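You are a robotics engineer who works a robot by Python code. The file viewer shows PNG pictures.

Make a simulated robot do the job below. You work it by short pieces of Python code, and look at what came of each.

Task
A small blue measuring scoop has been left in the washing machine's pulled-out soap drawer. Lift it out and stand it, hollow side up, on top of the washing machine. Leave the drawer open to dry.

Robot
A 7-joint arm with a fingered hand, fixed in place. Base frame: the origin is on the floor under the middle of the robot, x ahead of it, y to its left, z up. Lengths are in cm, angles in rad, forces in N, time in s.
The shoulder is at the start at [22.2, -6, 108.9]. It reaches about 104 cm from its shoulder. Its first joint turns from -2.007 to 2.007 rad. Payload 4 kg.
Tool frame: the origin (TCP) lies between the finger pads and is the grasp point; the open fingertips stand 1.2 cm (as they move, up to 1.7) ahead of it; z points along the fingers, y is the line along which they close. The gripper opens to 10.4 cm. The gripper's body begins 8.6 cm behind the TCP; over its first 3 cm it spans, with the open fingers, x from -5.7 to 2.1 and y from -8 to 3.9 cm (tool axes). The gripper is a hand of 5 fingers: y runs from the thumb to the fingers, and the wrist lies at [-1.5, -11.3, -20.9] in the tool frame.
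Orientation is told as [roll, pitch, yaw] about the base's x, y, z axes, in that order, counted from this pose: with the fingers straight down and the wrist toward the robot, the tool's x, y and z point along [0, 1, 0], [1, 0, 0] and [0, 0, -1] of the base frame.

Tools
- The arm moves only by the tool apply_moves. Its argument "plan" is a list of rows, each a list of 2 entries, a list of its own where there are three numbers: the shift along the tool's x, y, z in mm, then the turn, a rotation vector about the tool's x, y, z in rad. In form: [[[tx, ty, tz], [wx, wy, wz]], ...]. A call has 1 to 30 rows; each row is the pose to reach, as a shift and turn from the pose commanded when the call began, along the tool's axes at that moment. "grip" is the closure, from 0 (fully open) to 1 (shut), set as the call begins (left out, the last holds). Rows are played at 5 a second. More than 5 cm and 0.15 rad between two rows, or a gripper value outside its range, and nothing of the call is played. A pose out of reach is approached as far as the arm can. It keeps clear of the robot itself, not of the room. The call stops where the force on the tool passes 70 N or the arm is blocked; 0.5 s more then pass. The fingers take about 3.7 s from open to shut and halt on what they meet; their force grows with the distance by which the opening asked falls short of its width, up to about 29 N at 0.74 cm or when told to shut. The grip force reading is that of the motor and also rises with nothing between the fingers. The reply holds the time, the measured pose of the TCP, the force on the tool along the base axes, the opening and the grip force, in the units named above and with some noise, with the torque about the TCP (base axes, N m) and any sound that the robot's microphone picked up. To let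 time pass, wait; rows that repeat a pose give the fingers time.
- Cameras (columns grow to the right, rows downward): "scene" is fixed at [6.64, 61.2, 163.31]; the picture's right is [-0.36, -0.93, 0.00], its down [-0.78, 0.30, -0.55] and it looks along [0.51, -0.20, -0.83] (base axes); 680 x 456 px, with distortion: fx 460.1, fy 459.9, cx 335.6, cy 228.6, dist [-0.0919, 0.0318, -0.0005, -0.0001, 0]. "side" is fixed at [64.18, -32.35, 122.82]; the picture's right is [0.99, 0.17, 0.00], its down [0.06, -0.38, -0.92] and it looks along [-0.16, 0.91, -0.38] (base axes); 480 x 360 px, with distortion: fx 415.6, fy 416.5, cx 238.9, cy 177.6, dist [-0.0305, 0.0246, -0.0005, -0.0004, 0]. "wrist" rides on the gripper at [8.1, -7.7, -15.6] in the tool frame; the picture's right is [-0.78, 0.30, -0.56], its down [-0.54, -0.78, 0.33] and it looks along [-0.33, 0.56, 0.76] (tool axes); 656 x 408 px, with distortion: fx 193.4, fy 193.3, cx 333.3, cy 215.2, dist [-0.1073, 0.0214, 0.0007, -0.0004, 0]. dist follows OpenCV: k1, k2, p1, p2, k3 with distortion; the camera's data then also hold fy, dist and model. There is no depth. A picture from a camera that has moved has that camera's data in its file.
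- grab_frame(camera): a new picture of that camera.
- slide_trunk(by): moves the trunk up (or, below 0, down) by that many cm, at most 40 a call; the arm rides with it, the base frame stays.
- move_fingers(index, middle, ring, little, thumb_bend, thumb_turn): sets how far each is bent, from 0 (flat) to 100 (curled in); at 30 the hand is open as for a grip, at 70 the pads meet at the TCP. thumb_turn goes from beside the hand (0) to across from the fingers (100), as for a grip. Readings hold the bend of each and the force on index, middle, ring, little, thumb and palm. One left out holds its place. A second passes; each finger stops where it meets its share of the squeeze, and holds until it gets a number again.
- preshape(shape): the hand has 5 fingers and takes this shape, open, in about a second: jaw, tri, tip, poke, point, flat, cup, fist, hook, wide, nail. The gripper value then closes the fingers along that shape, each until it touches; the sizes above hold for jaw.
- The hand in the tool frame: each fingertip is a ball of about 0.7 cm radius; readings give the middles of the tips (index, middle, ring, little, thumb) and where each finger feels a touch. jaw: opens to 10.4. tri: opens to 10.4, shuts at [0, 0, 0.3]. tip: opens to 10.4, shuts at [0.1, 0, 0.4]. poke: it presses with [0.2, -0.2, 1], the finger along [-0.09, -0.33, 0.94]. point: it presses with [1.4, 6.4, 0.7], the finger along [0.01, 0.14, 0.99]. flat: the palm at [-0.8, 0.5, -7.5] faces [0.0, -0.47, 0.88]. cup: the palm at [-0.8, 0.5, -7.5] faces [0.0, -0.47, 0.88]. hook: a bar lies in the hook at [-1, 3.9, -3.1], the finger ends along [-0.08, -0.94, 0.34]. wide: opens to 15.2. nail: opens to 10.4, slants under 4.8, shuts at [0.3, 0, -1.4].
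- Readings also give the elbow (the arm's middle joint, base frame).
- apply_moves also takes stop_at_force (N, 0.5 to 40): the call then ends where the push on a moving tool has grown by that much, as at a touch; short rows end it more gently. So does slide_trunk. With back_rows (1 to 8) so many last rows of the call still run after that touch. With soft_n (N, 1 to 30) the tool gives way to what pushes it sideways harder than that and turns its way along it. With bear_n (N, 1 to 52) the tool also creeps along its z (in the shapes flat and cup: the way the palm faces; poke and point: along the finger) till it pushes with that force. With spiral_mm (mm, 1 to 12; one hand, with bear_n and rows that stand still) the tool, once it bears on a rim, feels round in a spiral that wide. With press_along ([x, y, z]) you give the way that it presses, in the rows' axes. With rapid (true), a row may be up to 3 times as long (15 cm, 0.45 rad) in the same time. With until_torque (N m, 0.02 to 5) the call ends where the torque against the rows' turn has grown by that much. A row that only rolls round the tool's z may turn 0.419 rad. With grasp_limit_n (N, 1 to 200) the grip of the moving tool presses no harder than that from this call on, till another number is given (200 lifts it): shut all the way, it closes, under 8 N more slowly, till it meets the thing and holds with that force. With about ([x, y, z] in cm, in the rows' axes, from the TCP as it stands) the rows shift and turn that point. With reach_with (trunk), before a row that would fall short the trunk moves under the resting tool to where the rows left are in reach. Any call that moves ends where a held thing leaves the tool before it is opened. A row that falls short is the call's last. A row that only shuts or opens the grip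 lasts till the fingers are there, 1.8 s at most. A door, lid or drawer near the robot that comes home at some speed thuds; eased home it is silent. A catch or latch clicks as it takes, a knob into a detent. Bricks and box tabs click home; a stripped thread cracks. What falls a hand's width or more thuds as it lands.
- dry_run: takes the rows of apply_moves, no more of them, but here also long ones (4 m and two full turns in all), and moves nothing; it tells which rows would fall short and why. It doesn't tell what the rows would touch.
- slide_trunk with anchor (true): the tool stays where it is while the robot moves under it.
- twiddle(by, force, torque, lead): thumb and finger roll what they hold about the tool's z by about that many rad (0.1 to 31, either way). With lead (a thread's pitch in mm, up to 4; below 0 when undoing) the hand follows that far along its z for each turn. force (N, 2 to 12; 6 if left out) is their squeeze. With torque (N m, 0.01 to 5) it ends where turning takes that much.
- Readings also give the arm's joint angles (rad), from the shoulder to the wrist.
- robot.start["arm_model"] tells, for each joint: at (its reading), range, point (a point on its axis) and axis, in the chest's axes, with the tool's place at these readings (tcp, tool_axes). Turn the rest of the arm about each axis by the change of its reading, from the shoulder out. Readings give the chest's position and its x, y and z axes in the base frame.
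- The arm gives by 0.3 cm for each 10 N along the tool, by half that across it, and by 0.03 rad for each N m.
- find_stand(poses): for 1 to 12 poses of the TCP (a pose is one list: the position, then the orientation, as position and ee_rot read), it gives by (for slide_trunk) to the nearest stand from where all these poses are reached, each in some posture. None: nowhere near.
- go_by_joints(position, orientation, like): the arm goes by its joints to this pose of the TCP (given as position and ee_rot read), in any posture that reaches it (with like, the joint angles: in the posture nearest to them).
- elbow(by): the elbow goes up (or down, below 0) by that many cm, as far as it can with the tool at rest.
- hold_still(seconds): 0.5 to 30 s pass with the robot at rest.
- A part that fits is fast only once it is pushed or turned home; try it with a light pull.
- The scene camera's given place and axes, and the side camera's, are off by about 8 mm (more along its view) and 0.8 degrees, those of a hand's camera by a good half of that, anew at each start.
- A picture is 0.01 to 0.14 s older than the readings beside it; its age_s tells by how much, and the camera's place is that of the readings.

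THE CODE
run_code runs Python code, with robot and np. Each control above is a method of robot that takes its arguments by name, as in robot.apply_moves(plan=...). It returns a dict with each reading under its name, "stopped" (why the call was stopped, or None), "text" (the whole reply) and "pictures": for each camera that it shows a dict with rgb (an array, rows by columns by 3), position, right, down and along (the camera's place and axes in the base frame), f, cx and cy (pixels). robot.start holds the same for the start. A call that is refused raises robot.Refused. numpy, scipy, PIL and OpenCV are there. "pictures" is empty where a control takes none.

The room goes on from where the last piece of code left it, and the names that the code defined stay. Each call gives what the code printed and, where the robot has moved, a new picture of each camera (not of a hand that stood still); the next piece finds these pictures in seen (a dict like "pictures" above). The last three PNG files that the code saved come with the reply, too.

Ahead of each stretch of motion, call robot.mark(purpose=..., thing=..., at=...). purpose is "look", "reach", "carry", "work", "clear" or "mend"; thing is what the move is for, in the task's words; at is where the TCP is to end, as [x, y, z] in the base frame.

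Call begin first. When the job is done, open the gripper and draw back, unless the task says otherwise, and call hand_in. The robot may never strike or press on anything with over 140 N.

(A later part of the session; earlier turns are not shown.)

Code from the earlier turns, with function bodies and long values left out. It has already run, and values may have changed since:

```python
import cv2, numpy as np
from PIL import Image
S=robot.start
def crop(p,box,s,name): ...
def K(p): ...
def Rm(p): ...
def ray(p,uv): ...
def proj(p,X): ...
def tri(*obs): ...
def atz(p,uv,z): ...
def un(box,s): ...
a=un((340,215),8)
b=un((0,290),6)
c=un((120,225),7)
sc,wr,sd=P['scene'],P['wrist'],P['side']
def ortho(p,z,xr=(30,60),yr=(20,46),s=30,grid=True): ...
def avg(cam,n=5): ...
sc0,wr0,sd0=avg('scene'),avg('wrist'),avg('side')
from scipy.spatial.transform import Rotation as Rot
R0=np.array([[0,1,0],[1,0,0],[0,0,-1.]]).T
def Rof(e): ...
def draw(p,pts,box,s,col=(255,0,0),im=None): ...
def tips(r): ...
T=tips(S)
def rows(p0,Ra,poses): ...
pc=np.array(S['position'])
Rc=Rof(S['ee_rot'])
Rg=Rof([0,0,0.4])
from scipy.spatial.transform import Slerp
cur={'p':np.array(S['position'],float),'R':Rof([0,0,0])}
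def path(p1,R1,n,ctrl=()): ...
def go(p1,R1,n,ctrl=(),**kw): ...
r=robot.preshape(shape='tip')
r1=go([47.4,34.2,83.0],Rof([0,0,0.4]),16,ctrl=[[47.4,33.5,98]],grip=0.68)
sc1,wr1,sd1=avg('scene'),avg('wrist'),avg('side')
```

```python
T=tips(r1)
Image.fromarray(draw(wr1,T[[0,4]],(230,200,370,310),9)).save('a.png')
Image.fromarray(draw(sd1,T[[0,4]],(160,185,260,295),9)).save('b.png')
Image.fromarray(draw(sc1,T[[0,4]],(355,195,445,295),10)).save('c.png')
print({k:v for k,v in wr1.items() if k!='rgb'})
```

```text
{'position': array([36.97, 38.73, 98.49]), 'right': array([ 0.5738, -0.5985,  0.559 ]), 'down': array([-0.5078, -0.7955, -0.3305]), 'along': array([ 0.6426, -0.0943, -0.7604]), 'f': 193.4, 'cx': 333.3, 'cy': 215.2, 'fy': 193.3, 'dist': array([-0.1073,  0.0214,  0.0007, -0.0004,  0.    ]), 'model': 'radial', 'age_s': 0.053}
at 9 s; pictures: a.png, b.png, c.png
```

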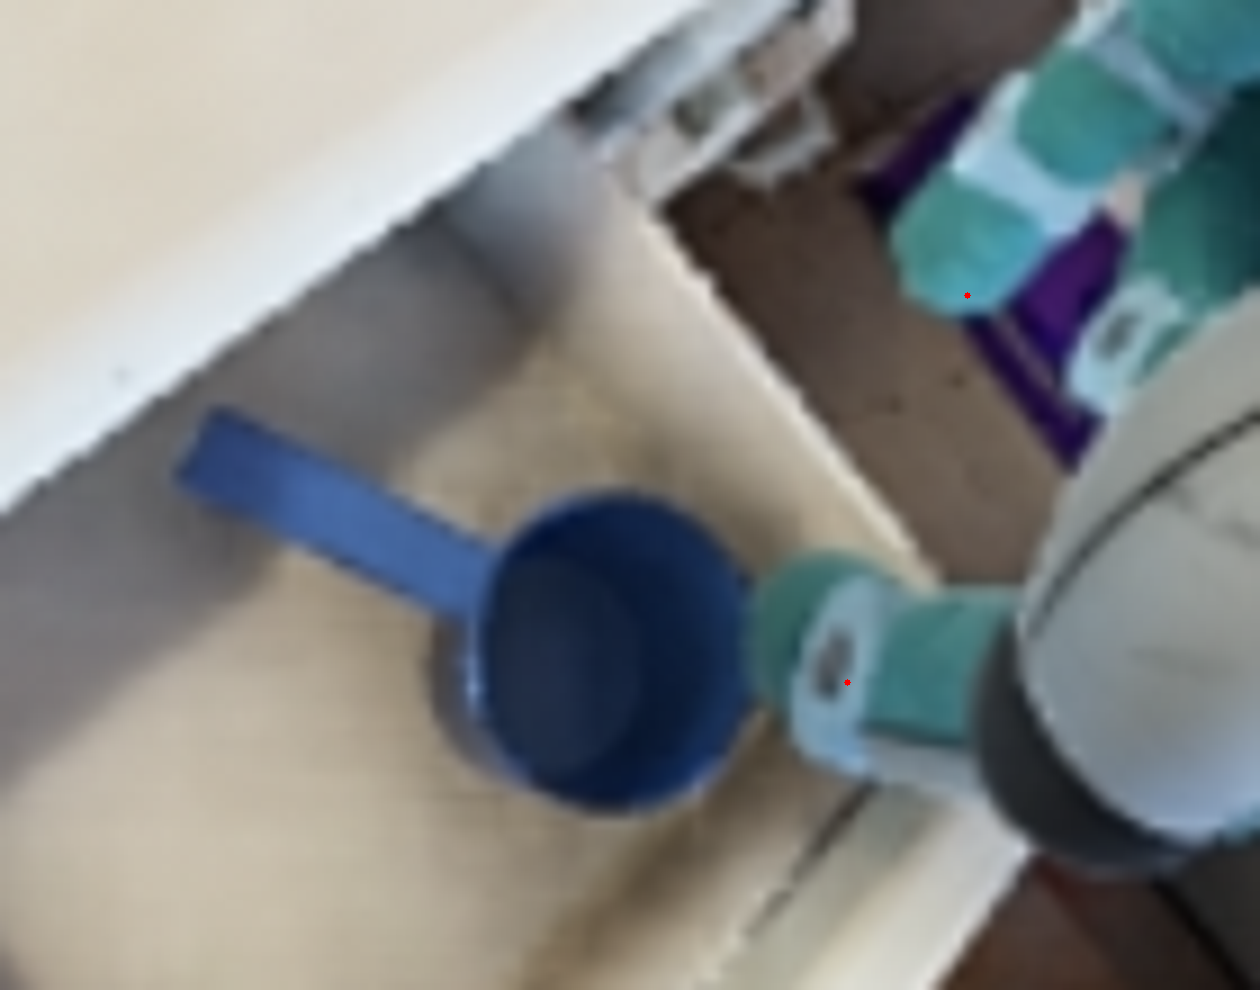

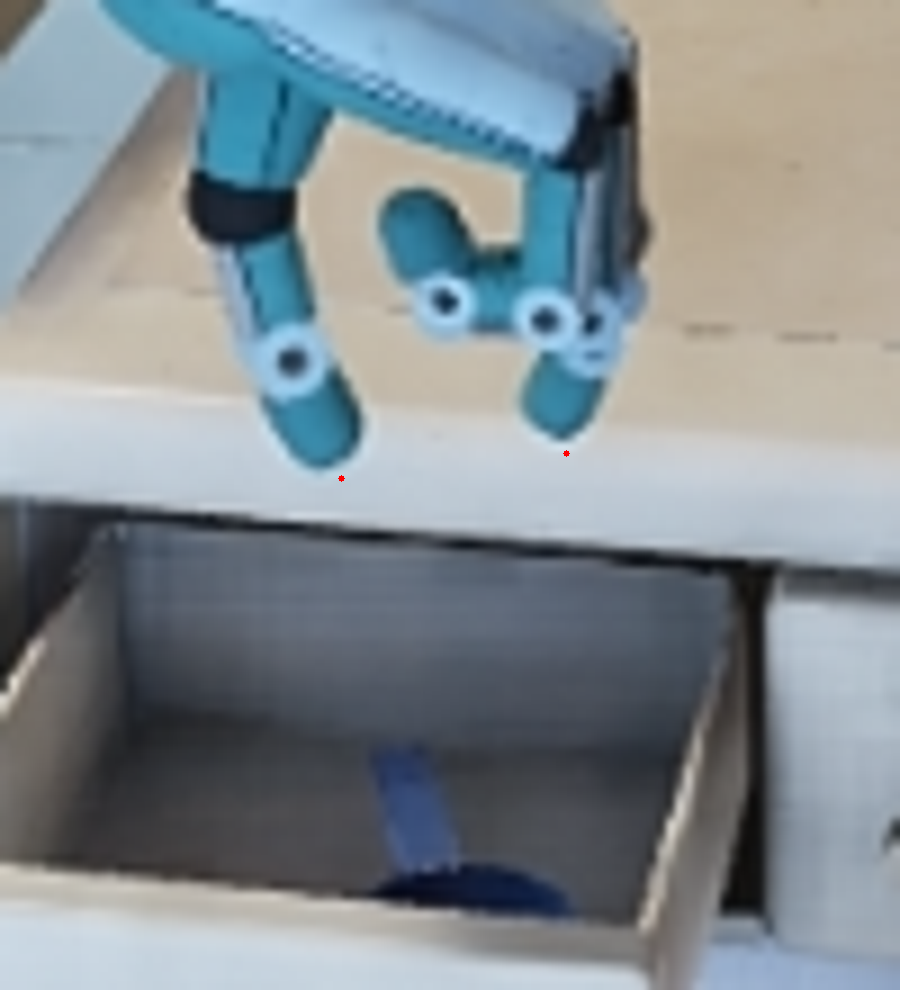

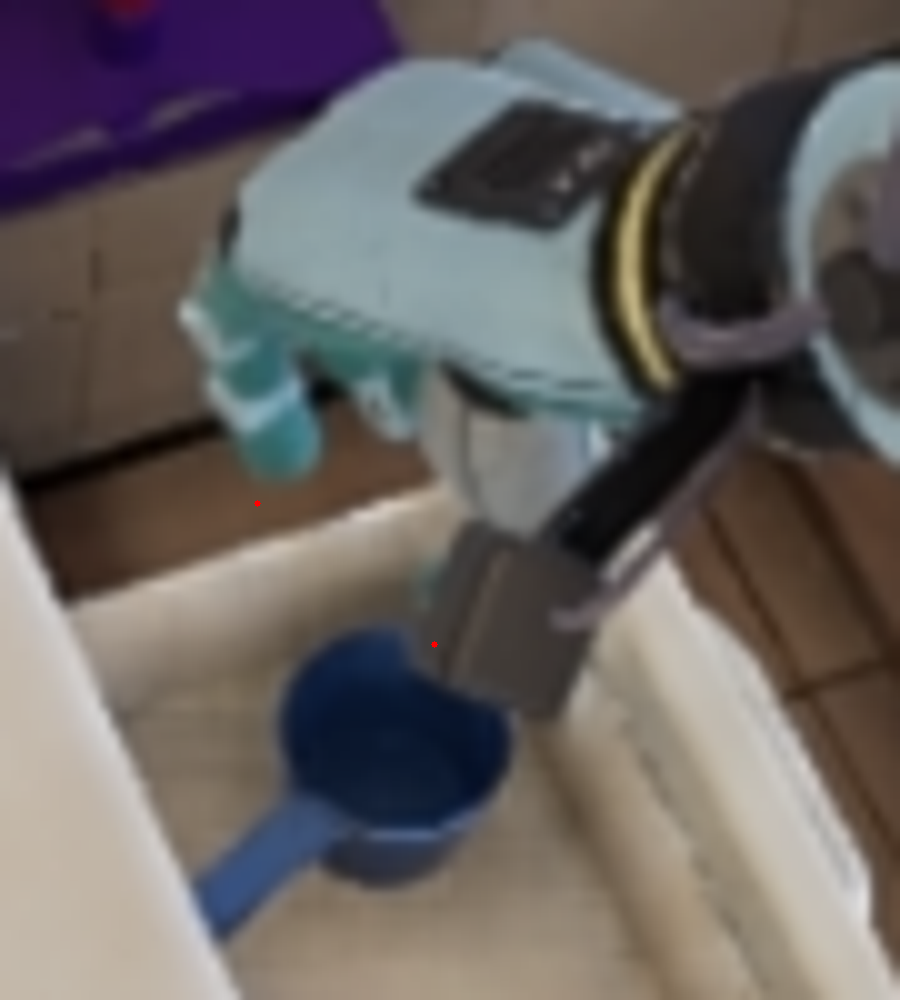

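```python
from scipy.optimize import least_squares
def corr(p,x):
    q=dict(p);R=Rm(p);U,_,V=np.linalg.svd(R);R=U@V
    q['position']=np.array(p['position'])+R.T@x[:3]
    R2=Rot.from_rotvec(x[3:]).as_matrix()@R
    q['right'],q['down'],q['along']=R2;return q
views={'sc':(sc0,0),'sd':(sd0,1),'w0':(wr0,2),'w1':(wr1,2)}
T0=tips(S);T1=tips(r1)
s0=un((390,0),8);d0=un((290,80),7);w0=un((280,160),5);w1=un((230,200),9);d1=un((160,185),9);s1=un((355,195),10)
known=[('sc',T0[0],s0(139,403)),('sc',T0[1],s0(200,393)),('sc',T0[2],s0(256,367)),('sc',T0[4],s0(382,688)),('sc',T1[0],s1(281,445)),
('sd',T0[4],d0(157,477)),('sd',T1[4],d1(324,432)),('sd',T1[0],d1(561,404)),
('w0',T0[0],w0(305,208)),('w0',T0[1],w0(360,245)),('w0',T0[2],w0(422,273)),('w0',T0[4],w0(148,750)),('w1',T1[0],w1(958,254)),('w1',T1[4],w1(828,638))]
feats={'endL':[('w1',w1(172,478)),('w0',b(133,665)),('sd',d1(368,748))],
'endR':[('w1',w1(217,405)),('w0',b(192,583)),('sd',d1(422,742))],
'rootL':[('w1',w1(465,618)),('w0',b(563,540)),('sd',d1(397,872)),('sc',a(392,503))],
'rootR':[('w1',w1(503,548)),('w0',b(590,473)),('sd',d1(460,862)),('sc',a(352,475))],
'ring':[('sc',(379,85)),('w0',w0(160,168)),('w1',(474,185))],
'stain':[('sc',(363,62)),('w0',w0(190,22)),('w1',(486,161))],
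'dot':[('w1',w1(122,375)),('sd',c(507,51))]}
rim=[('w1',w1(*q)) for q in [(620,490),(700,520),(540,515),(467,660),(490,750),(545,798),(610,815),(690,790),(740,725)]]+\
[('w0',b(*q)) for q in [(562,555),(630,607),(720,582),(810,515),(868,410),(790,357),(690,390),(610,455)]]+\
[('sc',a(*q)) for q in [(343,420),(435,340),(532,425),(440,513),(500,362),(370,362),(505,487)]]+[('sd',d1(*q)) for q in [(480,862),(540,880),(572,908),(375,892)]]
names=list(feats)
def solve(verbose=True):
    X0=np.concatenate([np.zeros(18),[48.7,31.4,71.5,2.6]]+[tri(*[(views[v][0],uv) for v,uv in feats[n]])[0] for n in names])
    def res(x):
        C={k:corr(p,x[6*i:6*i+6]) for k,(p,i) in views.items()};out=[]
        for i,f in enumerate((1,1,.55)):
            out+=list(x[6*i:6*i+3]/(np.array([.45,.45,.7])*f))+list(x[6*i+3:6*i+6]/(.009*f))
        for v,X,uv in known: out+=list((proj(C[v],X)[0]-uv)/1.2)
        for j,n in enumerate(names):
            for v,uv in feats[n]: out+=list((proj(C[v],x[22+3*j:25+3*j])[0]-uv)/.8)
        for v,uv in rim:
            o,d=ray(C[v],uv);q=o+d*(x[20]-o[2])/d[2];out.append((np.hypot(*(q[:2]-x[18:20]))-x[21])/.2)
        return np.array(out)
    s=least_squares(res,X0);x=s.x
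    sdv=np.sqrt(np.diag(np.linalg.inv(s.jac.T@s.jac)))
    print('cams',x[:18].reshape(3,6).round(3));print('rim',x[18:22].round(2),sdv[18:22].round(2))
    for j,n in enumerate(names):print(n,x[22+3*j:25+3*j].round(2),sdv[22+3*j:25+3*j].round(2))
    print(s.fun.round(1));return x
x=solve()
cs,cd,cw=x[:6],x[6:12],x[12:18]
Image.fromarray(np.hstack([ortho(corr(wr1,cw),x[20]),ortho(corr(wr0,cw),x[20])])).save('a.png')
Image.fromarray(np.hstack([ortho(corr(wr1,cw),79),ortho(corr(sc0,cs),79)])).save('b.png')
Image.fromarray(np.hstack([ortho(corr(wr1,cw),74.5),ortho(corr(wr0,cw),74.5)])).save('c.png')
```

```text
cams [[-0.077  0.255  0.     0.01   0.005  0.004]
 [ 0.097  0.229 -0.271  0.01  -0.004  0.001]
 [ 0.344  0.168 -0.343  0.009  0.006 -0.007]]
rim [47.92 31.92 70.68  2.7 ] [0.11 0.09 0.17 0.04]
endL [44.17 38.84 70.3 ] [0.11 0.11 0.22]
endR [45.33 39.29 70.45] [0.12 0.11 0.21]
rootL [46.16 34.09 70.61] [0.11 0.1  0.19]
rootR [47.41 34.63 70.64] [0.11 0.1  0.19]
ring [90.27 18.55 85.81] [0.33 0.19 0.31]
stain [94.98 21.32 90.01] [0.36 0.18 0.3 ]
dot [42.36 39.98 78.38] [0.11 0.1  0.24]
[-0.2  0.6  0.   1.1  0.6  0.5  0.2  0.5 -0.4  1.1 -0.4  0.2  1.4  0.7
 -0.9  1.9  1.2 -1.4  0.3  0.5 -0.2  0.   0.3 -0.  -0.4 -0.4  0.3  0.3
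  0.2  0.1 -0.1 -0.6 -1.2 -0.3  0.4  0.2  0.4 -0.1  0.4  0.5  0.5 -1.6
 -0.9  0.7  0.2  0.1  0.3 -0.1 -0.2  0.1  0.2  0.7  0.1  0.4 -0.2 -0.3
 -0.1 -0.1  0.   0.5 -0.3 -0.   0.8  0.2 -0.1 -0.1 -0.5 -0.2 -0.1  0.
  0.3  0.2  0.6 -0.6  0.1 -0.5 -0.2  0.4 -0.2 -0.1 -0.5  0.2 -0.  -0.2
  0.4  0.5 -0.1  0.1  0.3 -0.1  0.1  0.1 -0.1  0.2  0.6  0.3  0.  -0.2
 -0.7  0.3  0.4 -0.2 -1.   0.7 -0.2 -0.8 -0.4 -0.2  0.4  0.1  0.3  0.7
  0.1 -0.2  0.4  0.2  0.1 -0.8]
at 9 s; pictures: a.png, b.png, c.png
```

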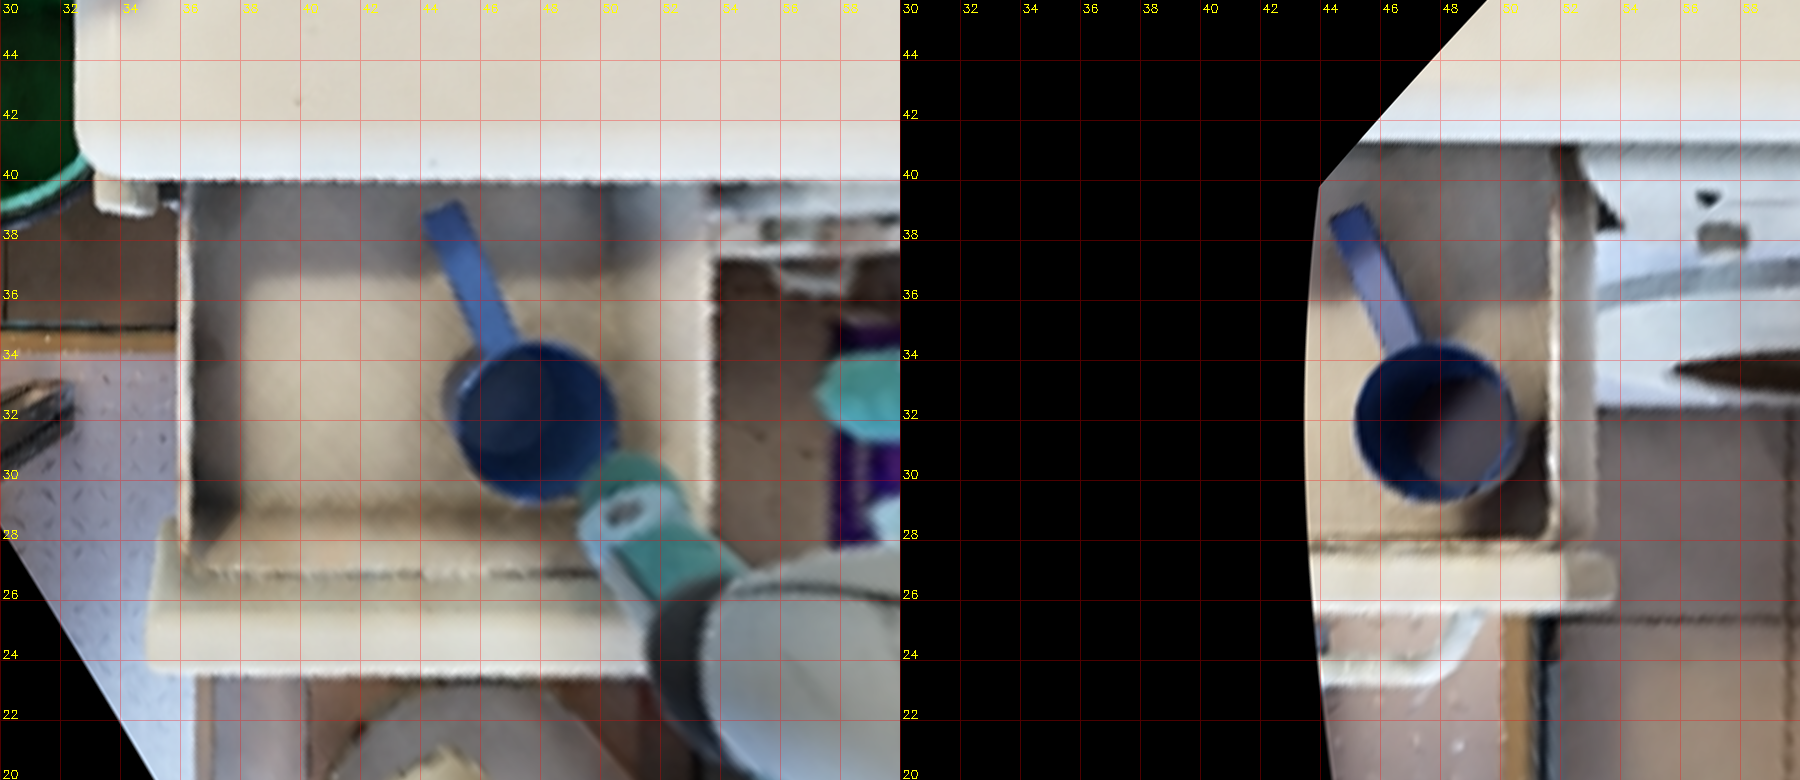

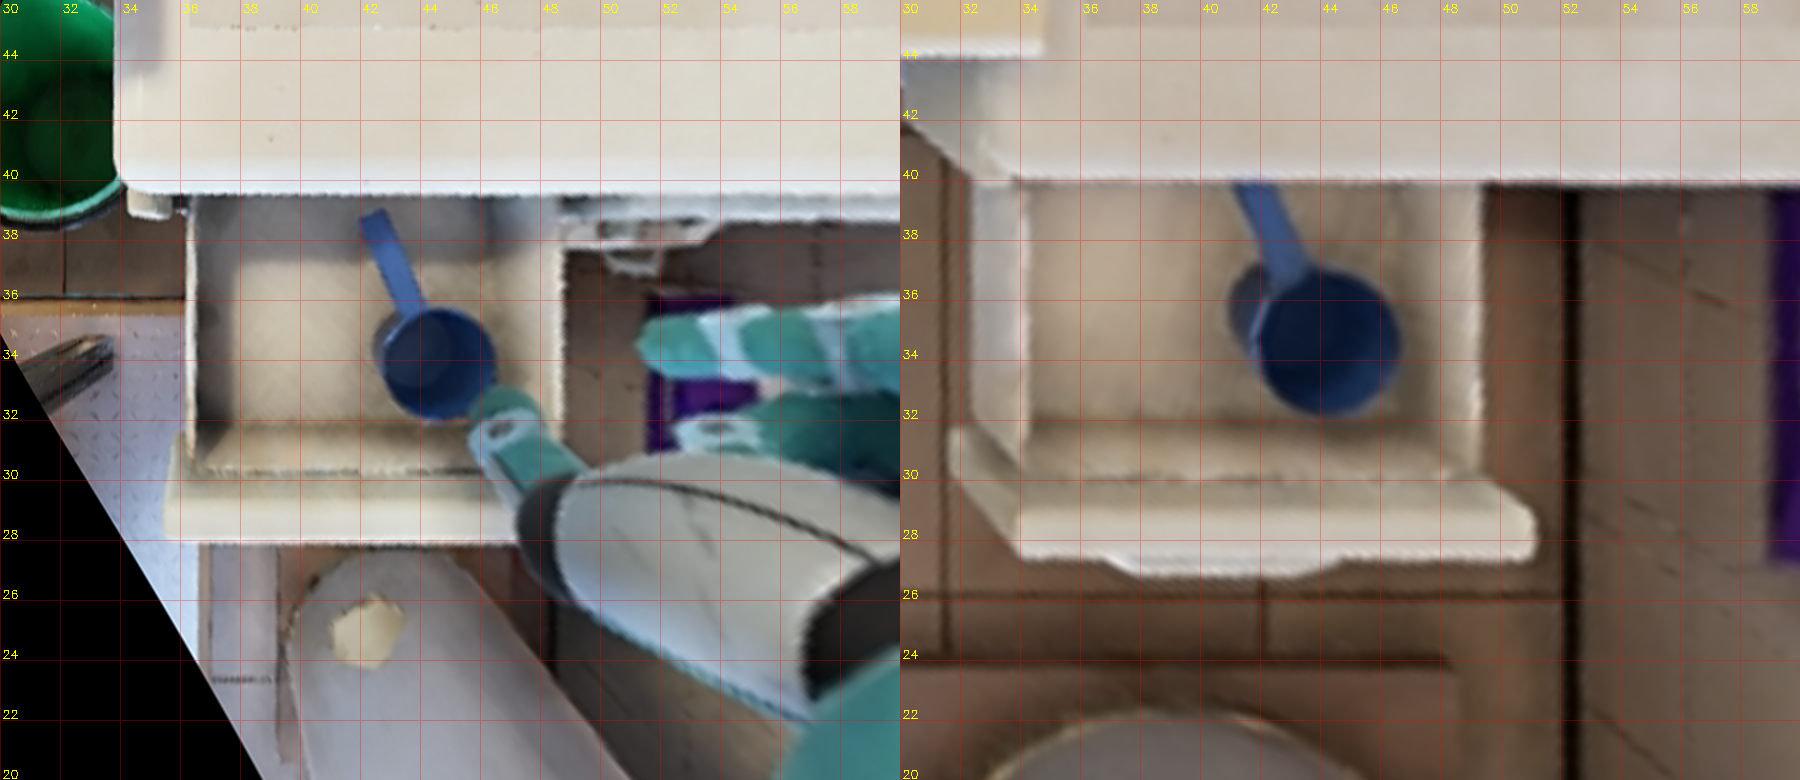

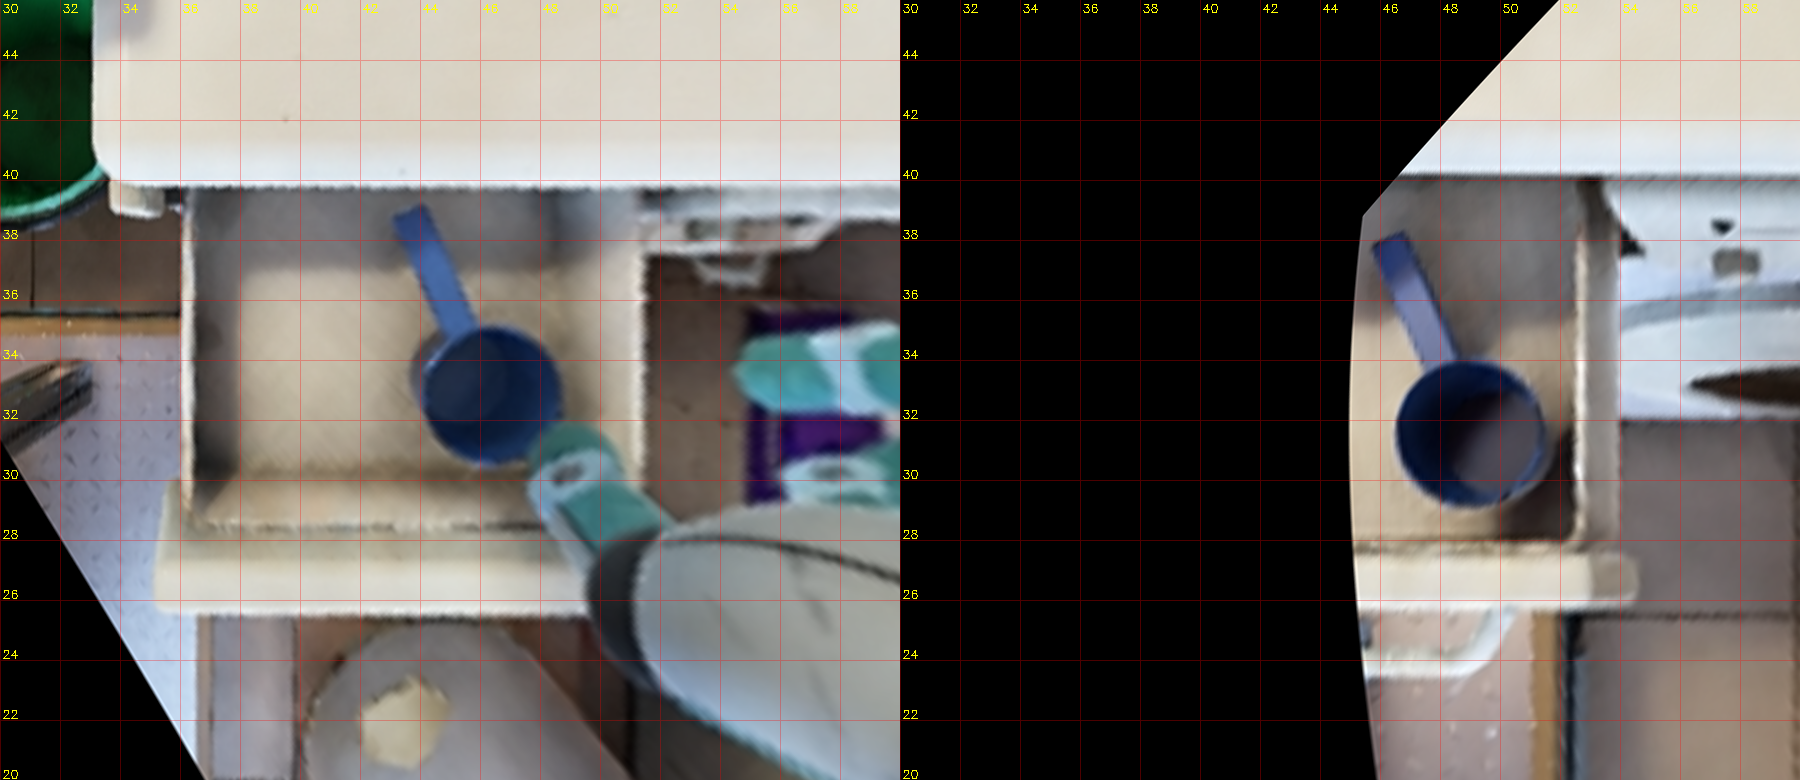

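```python
Rg=Rof([0,0,0.408])
robot.mark(purpose='reach',thing='blue measuring scoop',at=[46.38,35.4,70.7])
r2=go([46.38,35.4,70.7],Rg,10,ctrl=[[46.38,35.3,78]],grip=0.73,stop_at_force=5)
sc2,wr2,sd2=avg('scene'),avg('wrist'),avg('side')
F=x[22:34].reshape(4,3)
im=draw(corr(wr2,cw),tips(r2)[[0,4]],(260,190,400,310),8);Image.fromarray(draw(corr(wr2,cw),F,(260,190,400,310),8,(0,255,0),im)).save('a.png')
im=draw(corr(sd2,cd),tips(r2)[[0,4]],(160,210,260,310),9);Image.fromarray(draw(corr(sd2,cd),F,(160,210,260,310),9,(0,255,0),im)).save('b.png')
crop(sc2,(340,215,460,345),8,'c.png')
```

```text
t: 14.2
position: [46.43, 35.35, 70.83]
ee_rot: [0.001, -0.004, 0.408]
force: [0.1, 0.2, -0.6]
torque: [-0.04, 0.01, 0.01]
width: 2.9
gripper_force: 0.0
shape: tip
bend: [59.0, 93.0, 95.0, 96.0, 59.0, 100.0]
finger forces: [0.1, 0.1, 0.1, 0.0, 0.0, 0.0]
fingertips: [[-0.03, 2.13, 0.41], [-0.91, -0.34, -4.75], [-2.56, -0.7, -5.48], [-3.76, -0.76, -6.06], [0.02, -2.22, 0.24]]
joint angles: [-0.696, 1.084, 0.529, 2.253, -2.313, 1.051, 2.78]
elbow: [50.96, 20.52, 125.92]
joints allow a turn about the tool's z of: [1.047, -4.712]
trunk travel left (down, up): [-62.4, 28.6]
chest position: [22.31, 0.07, 108.85]
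chest axes: [[1.0, 0.0, -0.0009], [0.0, 1.0, -0.0006], [0.0009, 0.0006, 1.0]]
at 14 s; pictures: scene, wrist, side, a.png, b.png, c.png
```

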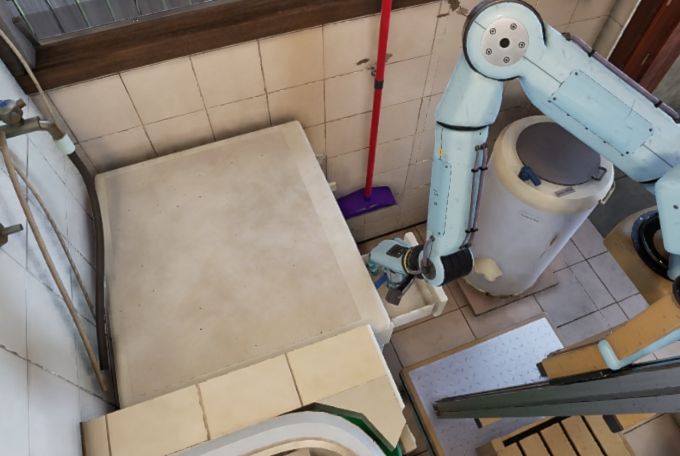

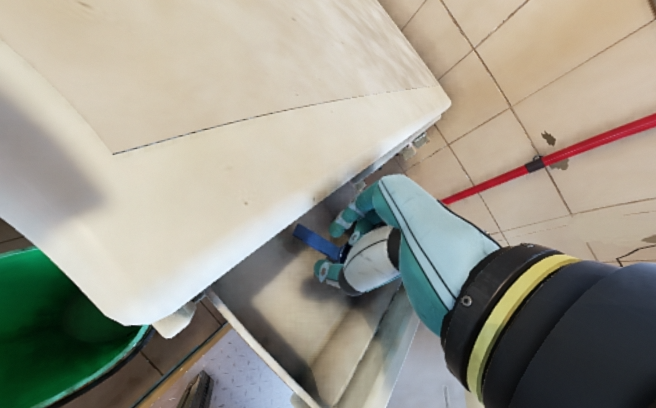

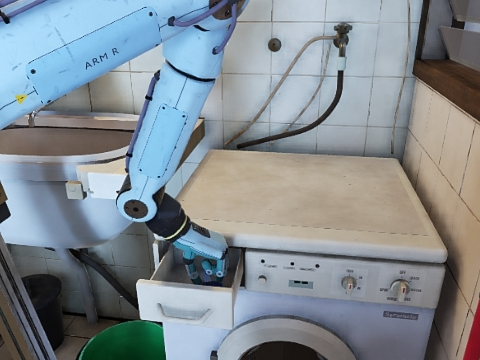

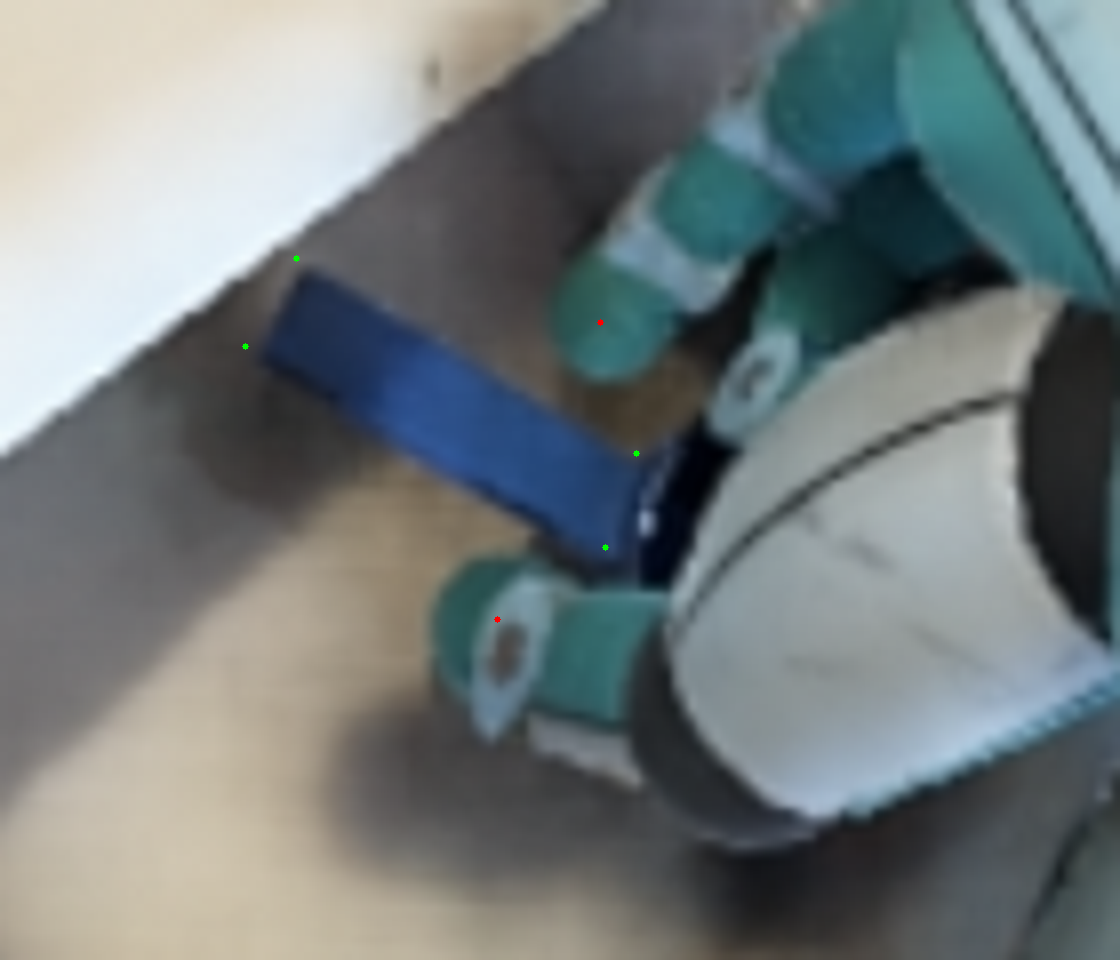

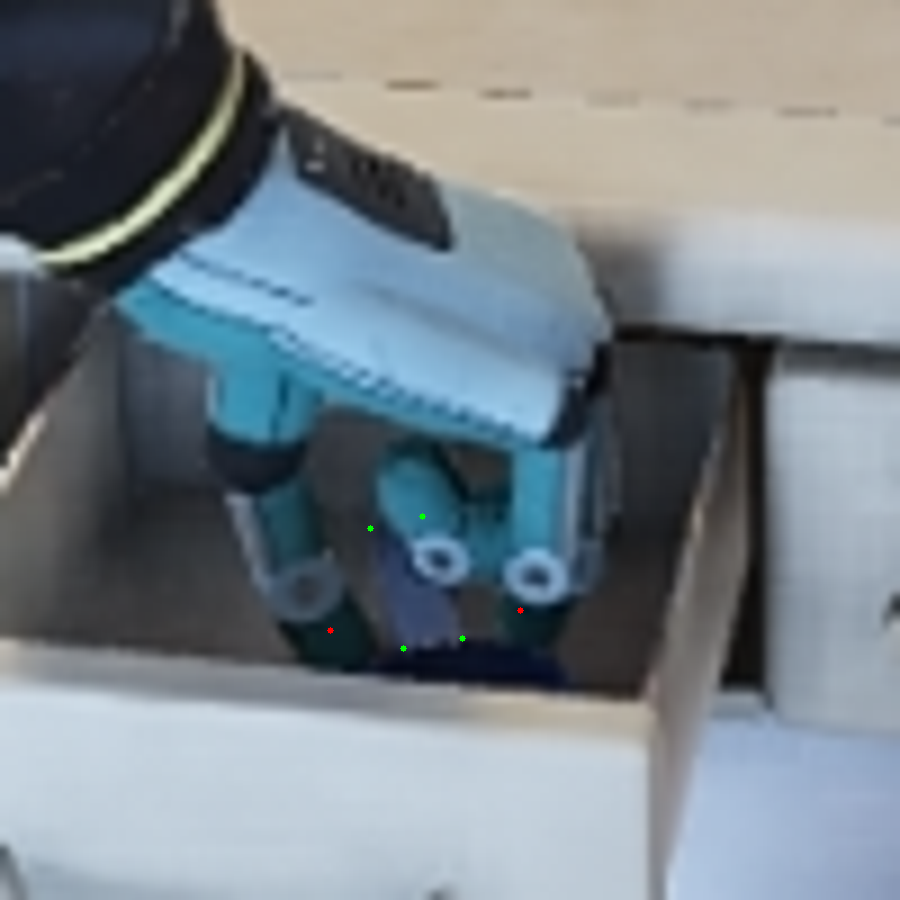

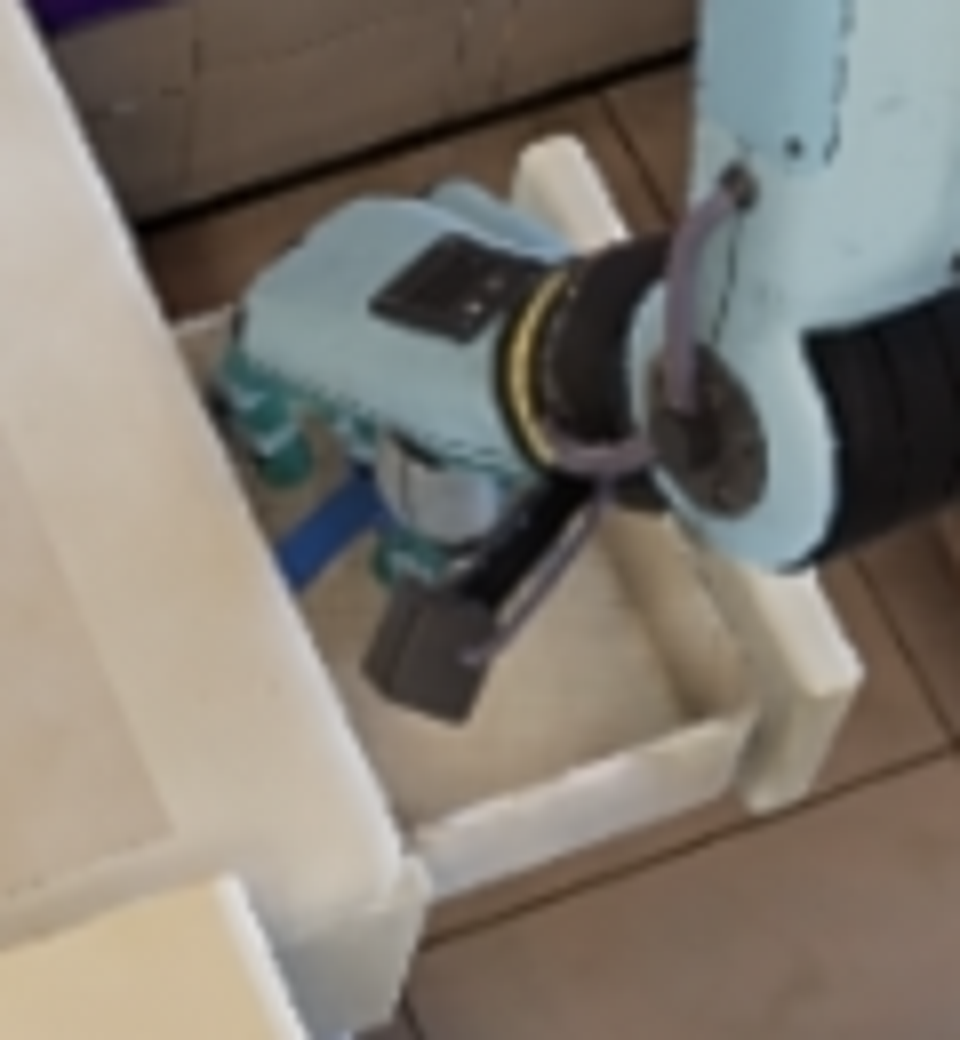

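```python
views['w2']=(wr2,2);w2=un((260,190),8);d2=un((160,210),9);T2=tips(r2)
known+=[('w2',T2[0],w2(606,325)),('w2',T2[4],w2(497,625)),('sd',T2[4],d2(338,638)),('sd',T2[0],d2(533,612)),('sc',T2[0],a(283,462)),('sc',T2[4],a(399,562))]
feats['endL'].append(('w2',w2(255,357)));feats['endR'].append(('w2',w2(305,265)));feats['rootR'].append(('w2',w2(643,462)));feats['rootL'].append(('w2',w2(612,562)))
feats['ring'].append(('w2',(535,164)));feats['stain'].append(('w2',(548,138)))
x=solve();print(T2[[0,4]].round(2))
```

```text
cams [[-0.053  0.249  0.042  0.01   0.005  0.007]
 [ 0.127  0.234 -0.234  0.01  -0.003 -0.002]
 [ 0.31   0.077 -0.36   0.013  0.005 -0.005]]
rim [47.84 31.87 70.79  2.7 ] [0.09 0.08 0.14 0.04]
endL [44.1  38.74 70.45] [0.08 0.07 0.15]
endR [45.27 39.21 70.6 ] [0.09 0.07 0.15]
rootL [46.07 34.   70.74] [0.09 0.07 0.14]
rootR [47.32 34.56 70.77] [0.09 0.07 0.14]
ring [90.04 18.67 85.99] [0.25 0.16 0.23]
stain [95.04 21.31 89.92] [0.27 0.16 0.23]
dot [42.31 39.98 78.47] [0.1  0.1  0.22]
[-0.1  0.6  0.1  1.1  0.5  0.8  0.3  0.5 -0.3  1.1 -0.3 -0.2  1.3  0.3
 -0.9  2.7  1.  -1.1  0.3  0.5 -0.1 -0.   0.4 -0.  -0.4 -0.3 -0.1  0.3
  0.2  0.   0.2 -0.3 -0.9 -0.1  0.5  0.2  0.4 -0.1  0.4  0.6  0.5 -1.6
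 -0.8  0.8  0.3  0.2 -0.6 -0.3  0.  -0.6 -0.3 -0.4 -0.8  0.   0.5  0.
  0.1 -0.1  0.7  0.4 -0.   0.3  0.2  0.6 -0.3 -0.5  0.5  0.7 -0.1 -0.2
  0.  -0.2 -0.3 -0.2  0.3  1.2 -0.1  0.2  0.7  0.3  0.1 -0.1 -0.2 -0.8
 -0.3  0.2 -0.   0.1  0.3  0.2  0.7 -0.7 -0.2 -0.3 -0.  -0.6 -0.7 -0.1
  0.2 -0.7 -0.   1.  -0.5  0.3 -0.1 -0.6 -0.1  0.6  0.4  0.4 -0.1  0.2
  0.4 -0.2  0.2  0.1  0.   0.2  0.6  0.2 -0.1 -0.4 -0.8  0.3  0.4 -0.1
 -0.9  0.7 -0.2 -0.9 -0.5 -0.3  0.5  0.2  0.3  0.8  0.1 -0.2  0.4  0.1
  0.  -0.7]
[[48.4  36.17 70.43]
 [44.39 34.49 70.58]]
at 14 s; pictures: none, as the robot has not moved
```

```python
pg=[46.28,35.36,70.66]
robot.mark(purpose='reach',thing='blue measuring scoop',at=pg)
r3=go(pg,Rg,6,grip=1.0,grasp_limit_n=10)
sc3,wr3,sd3=avg('scene',3),avg('wrist',3),avg('side',3)
crop(wr3,(260,190,400,310),8,'a.png');crop(sd3,(160,210,260,310),9,'b.png')
```

```text
t: 16.9
position: [46.21, 35.45, 70.75]
ee_rot: [0.001, -0.004, 0.408]
force: [-0.1, 1.0, 0.1]
torque: [0.03, -0.03, 0.01]
width: 0.95
gripper_force: 10.4
shape: tip
bend: [66.0, 100.0, 100.0, 100.0, 66.0, 100.0]
finger forces: [9.0, 0.0, 0.1, 0.1, 9.1, 0.0]
fingertips: [[0.1, 1.13, 0.35], [-0.92, -0.2, -5.9], [-2.52, -0.55, -6.56], [-3.69, -0.65, -6.98], [-0.02, -1.19, 0.31]]
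touch: [[0.12, 0.71, 0.45], -, -, -, [0.03, -0.71, 0.27]]
joint angles: [-0.7, 1.087, 0.529, 2.253, -2.311, 1.054, 2.784]
elbow: [50.62, 20.96, 125.46]
joints allow a turn about the tool's z of: [1.047, -4.712]
trunk travel left (down, up): [-62.4, 28.6]
chest position: [22.3, 0.07, 108.85]
chest axes: [[1.0, 0.0, -0.0008], [0.0, 1.0, -0.0006], [0.0008, 0.0006, 1.0]]
at 17 s; pictures: scene, wrist, side, a.png, b.png
```

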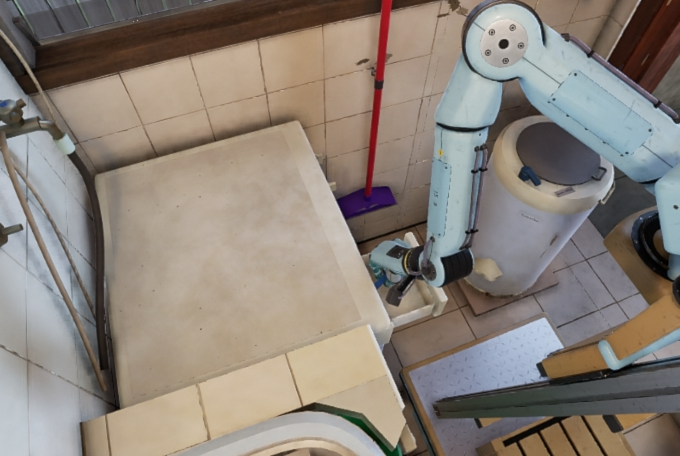

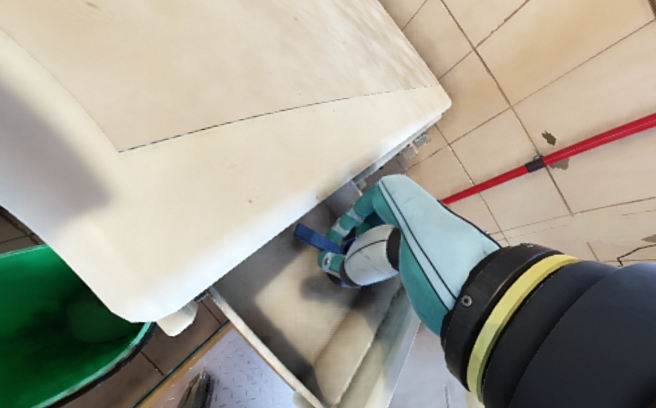

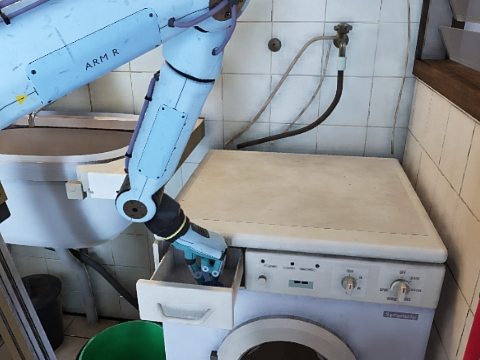

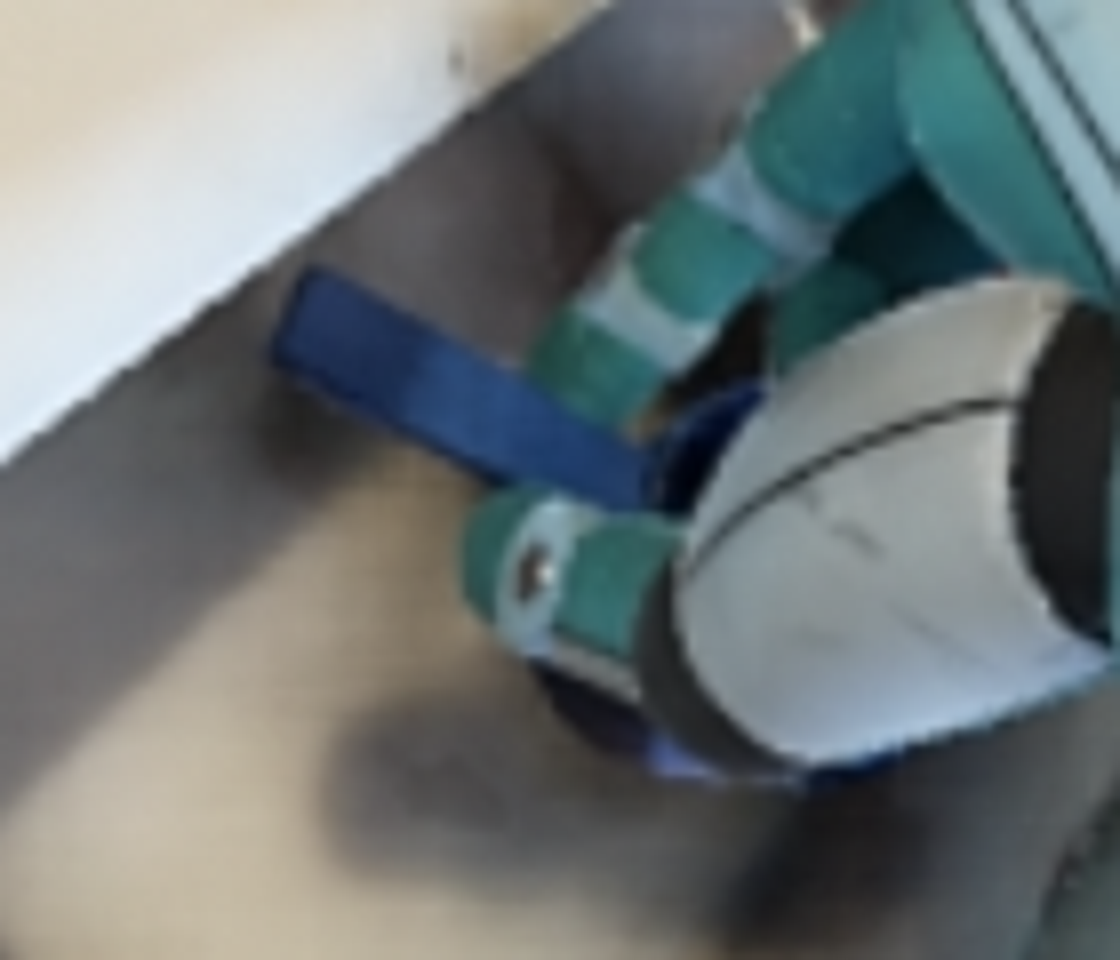

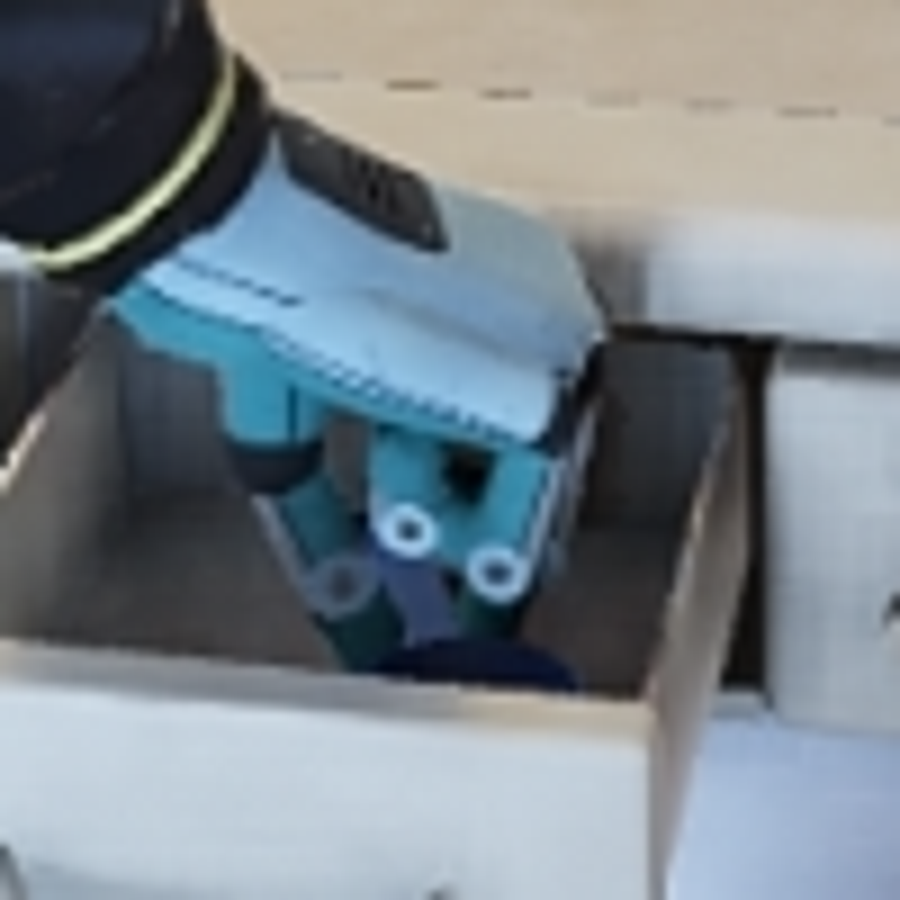

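```python
pl=[46.4,34.3,87.0]
robot.mark(purpose='carry',thing='blue measuring scoop',at=pl)
r4=go(pl,Rg,14,ctrl=[[46.2,34.4,72.5],[46.2,34.1,79]])
sc4,wr4,sd4=avg('scene',3),avg('wrist',3),avg('side',3)
crop(wr4,(260,190,400,310),8,'a.png');crop(sd4,(155,170,255,270),9,'b.png')
print('top groove corner',tri((corr(wr2,x[12:18]),(113,154)),(corr(wr1,x[12:18]),(145,233)),(corr(sc0,x[:6]),a(175,835))))
Image.fromarray(np.hstack([ortho(corr(wr1,x[12:18]),80,(30,94),(36,94),14),ortho(corr(sc0,x[:6]),80,(30,94),(36,94),14)])).save('c.png')
```

```text
t: 20.2
position: [46.33, 34.18, 87.17]
ee_rot: [0.001, -0.004, 0.408]
force: [0.2, -0.3, 0.3]
torque: [-0.04, -0.03, -0.03]
width: 1.04
gripper_force: 9.9
shape: tip
bend: [66.0, 100.0, 100.0, 100.0, 66.0, 100.0]
finger forces: [9.0, 0.0, 0.1, 0.1, 9.0, 0.0]
fingertips: [[0.1, 1.13, 0.35], [-0.92, -0.2, -5.9], [-2.51, -0.39, -6.58], [-3.73, -0.5, -7.0], [0.14, -1.22, 0.14]]
touch: [[0.11, 0.68, 0.47], -, -, -, [0.09, -0.72, 0.29]]
joint angles: [-0.606, 0.63, 0.665, 2.389, -1.976, 0.831, 2.545]
elbow: [43.13, 11.59, 141.37]
joints allow a turn about the tool's z of: [3.491, -3.84]
trunk travel left (down, up): [-62.4, 28.6]
chest position: [22.29, 0.06, 108.88]
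chest axes: [[1.0, 0.0, -0.0008], [0.0, 1.0, -0.0004], [0.0008, 0.0004, 1.0]]
top groove corner (array([36.3 , 45.09, 78.84]), [0.08, 0.15, 0.16])
at 20 s; pictures: scene, wrist, side, a.png, b.png, c.png
```

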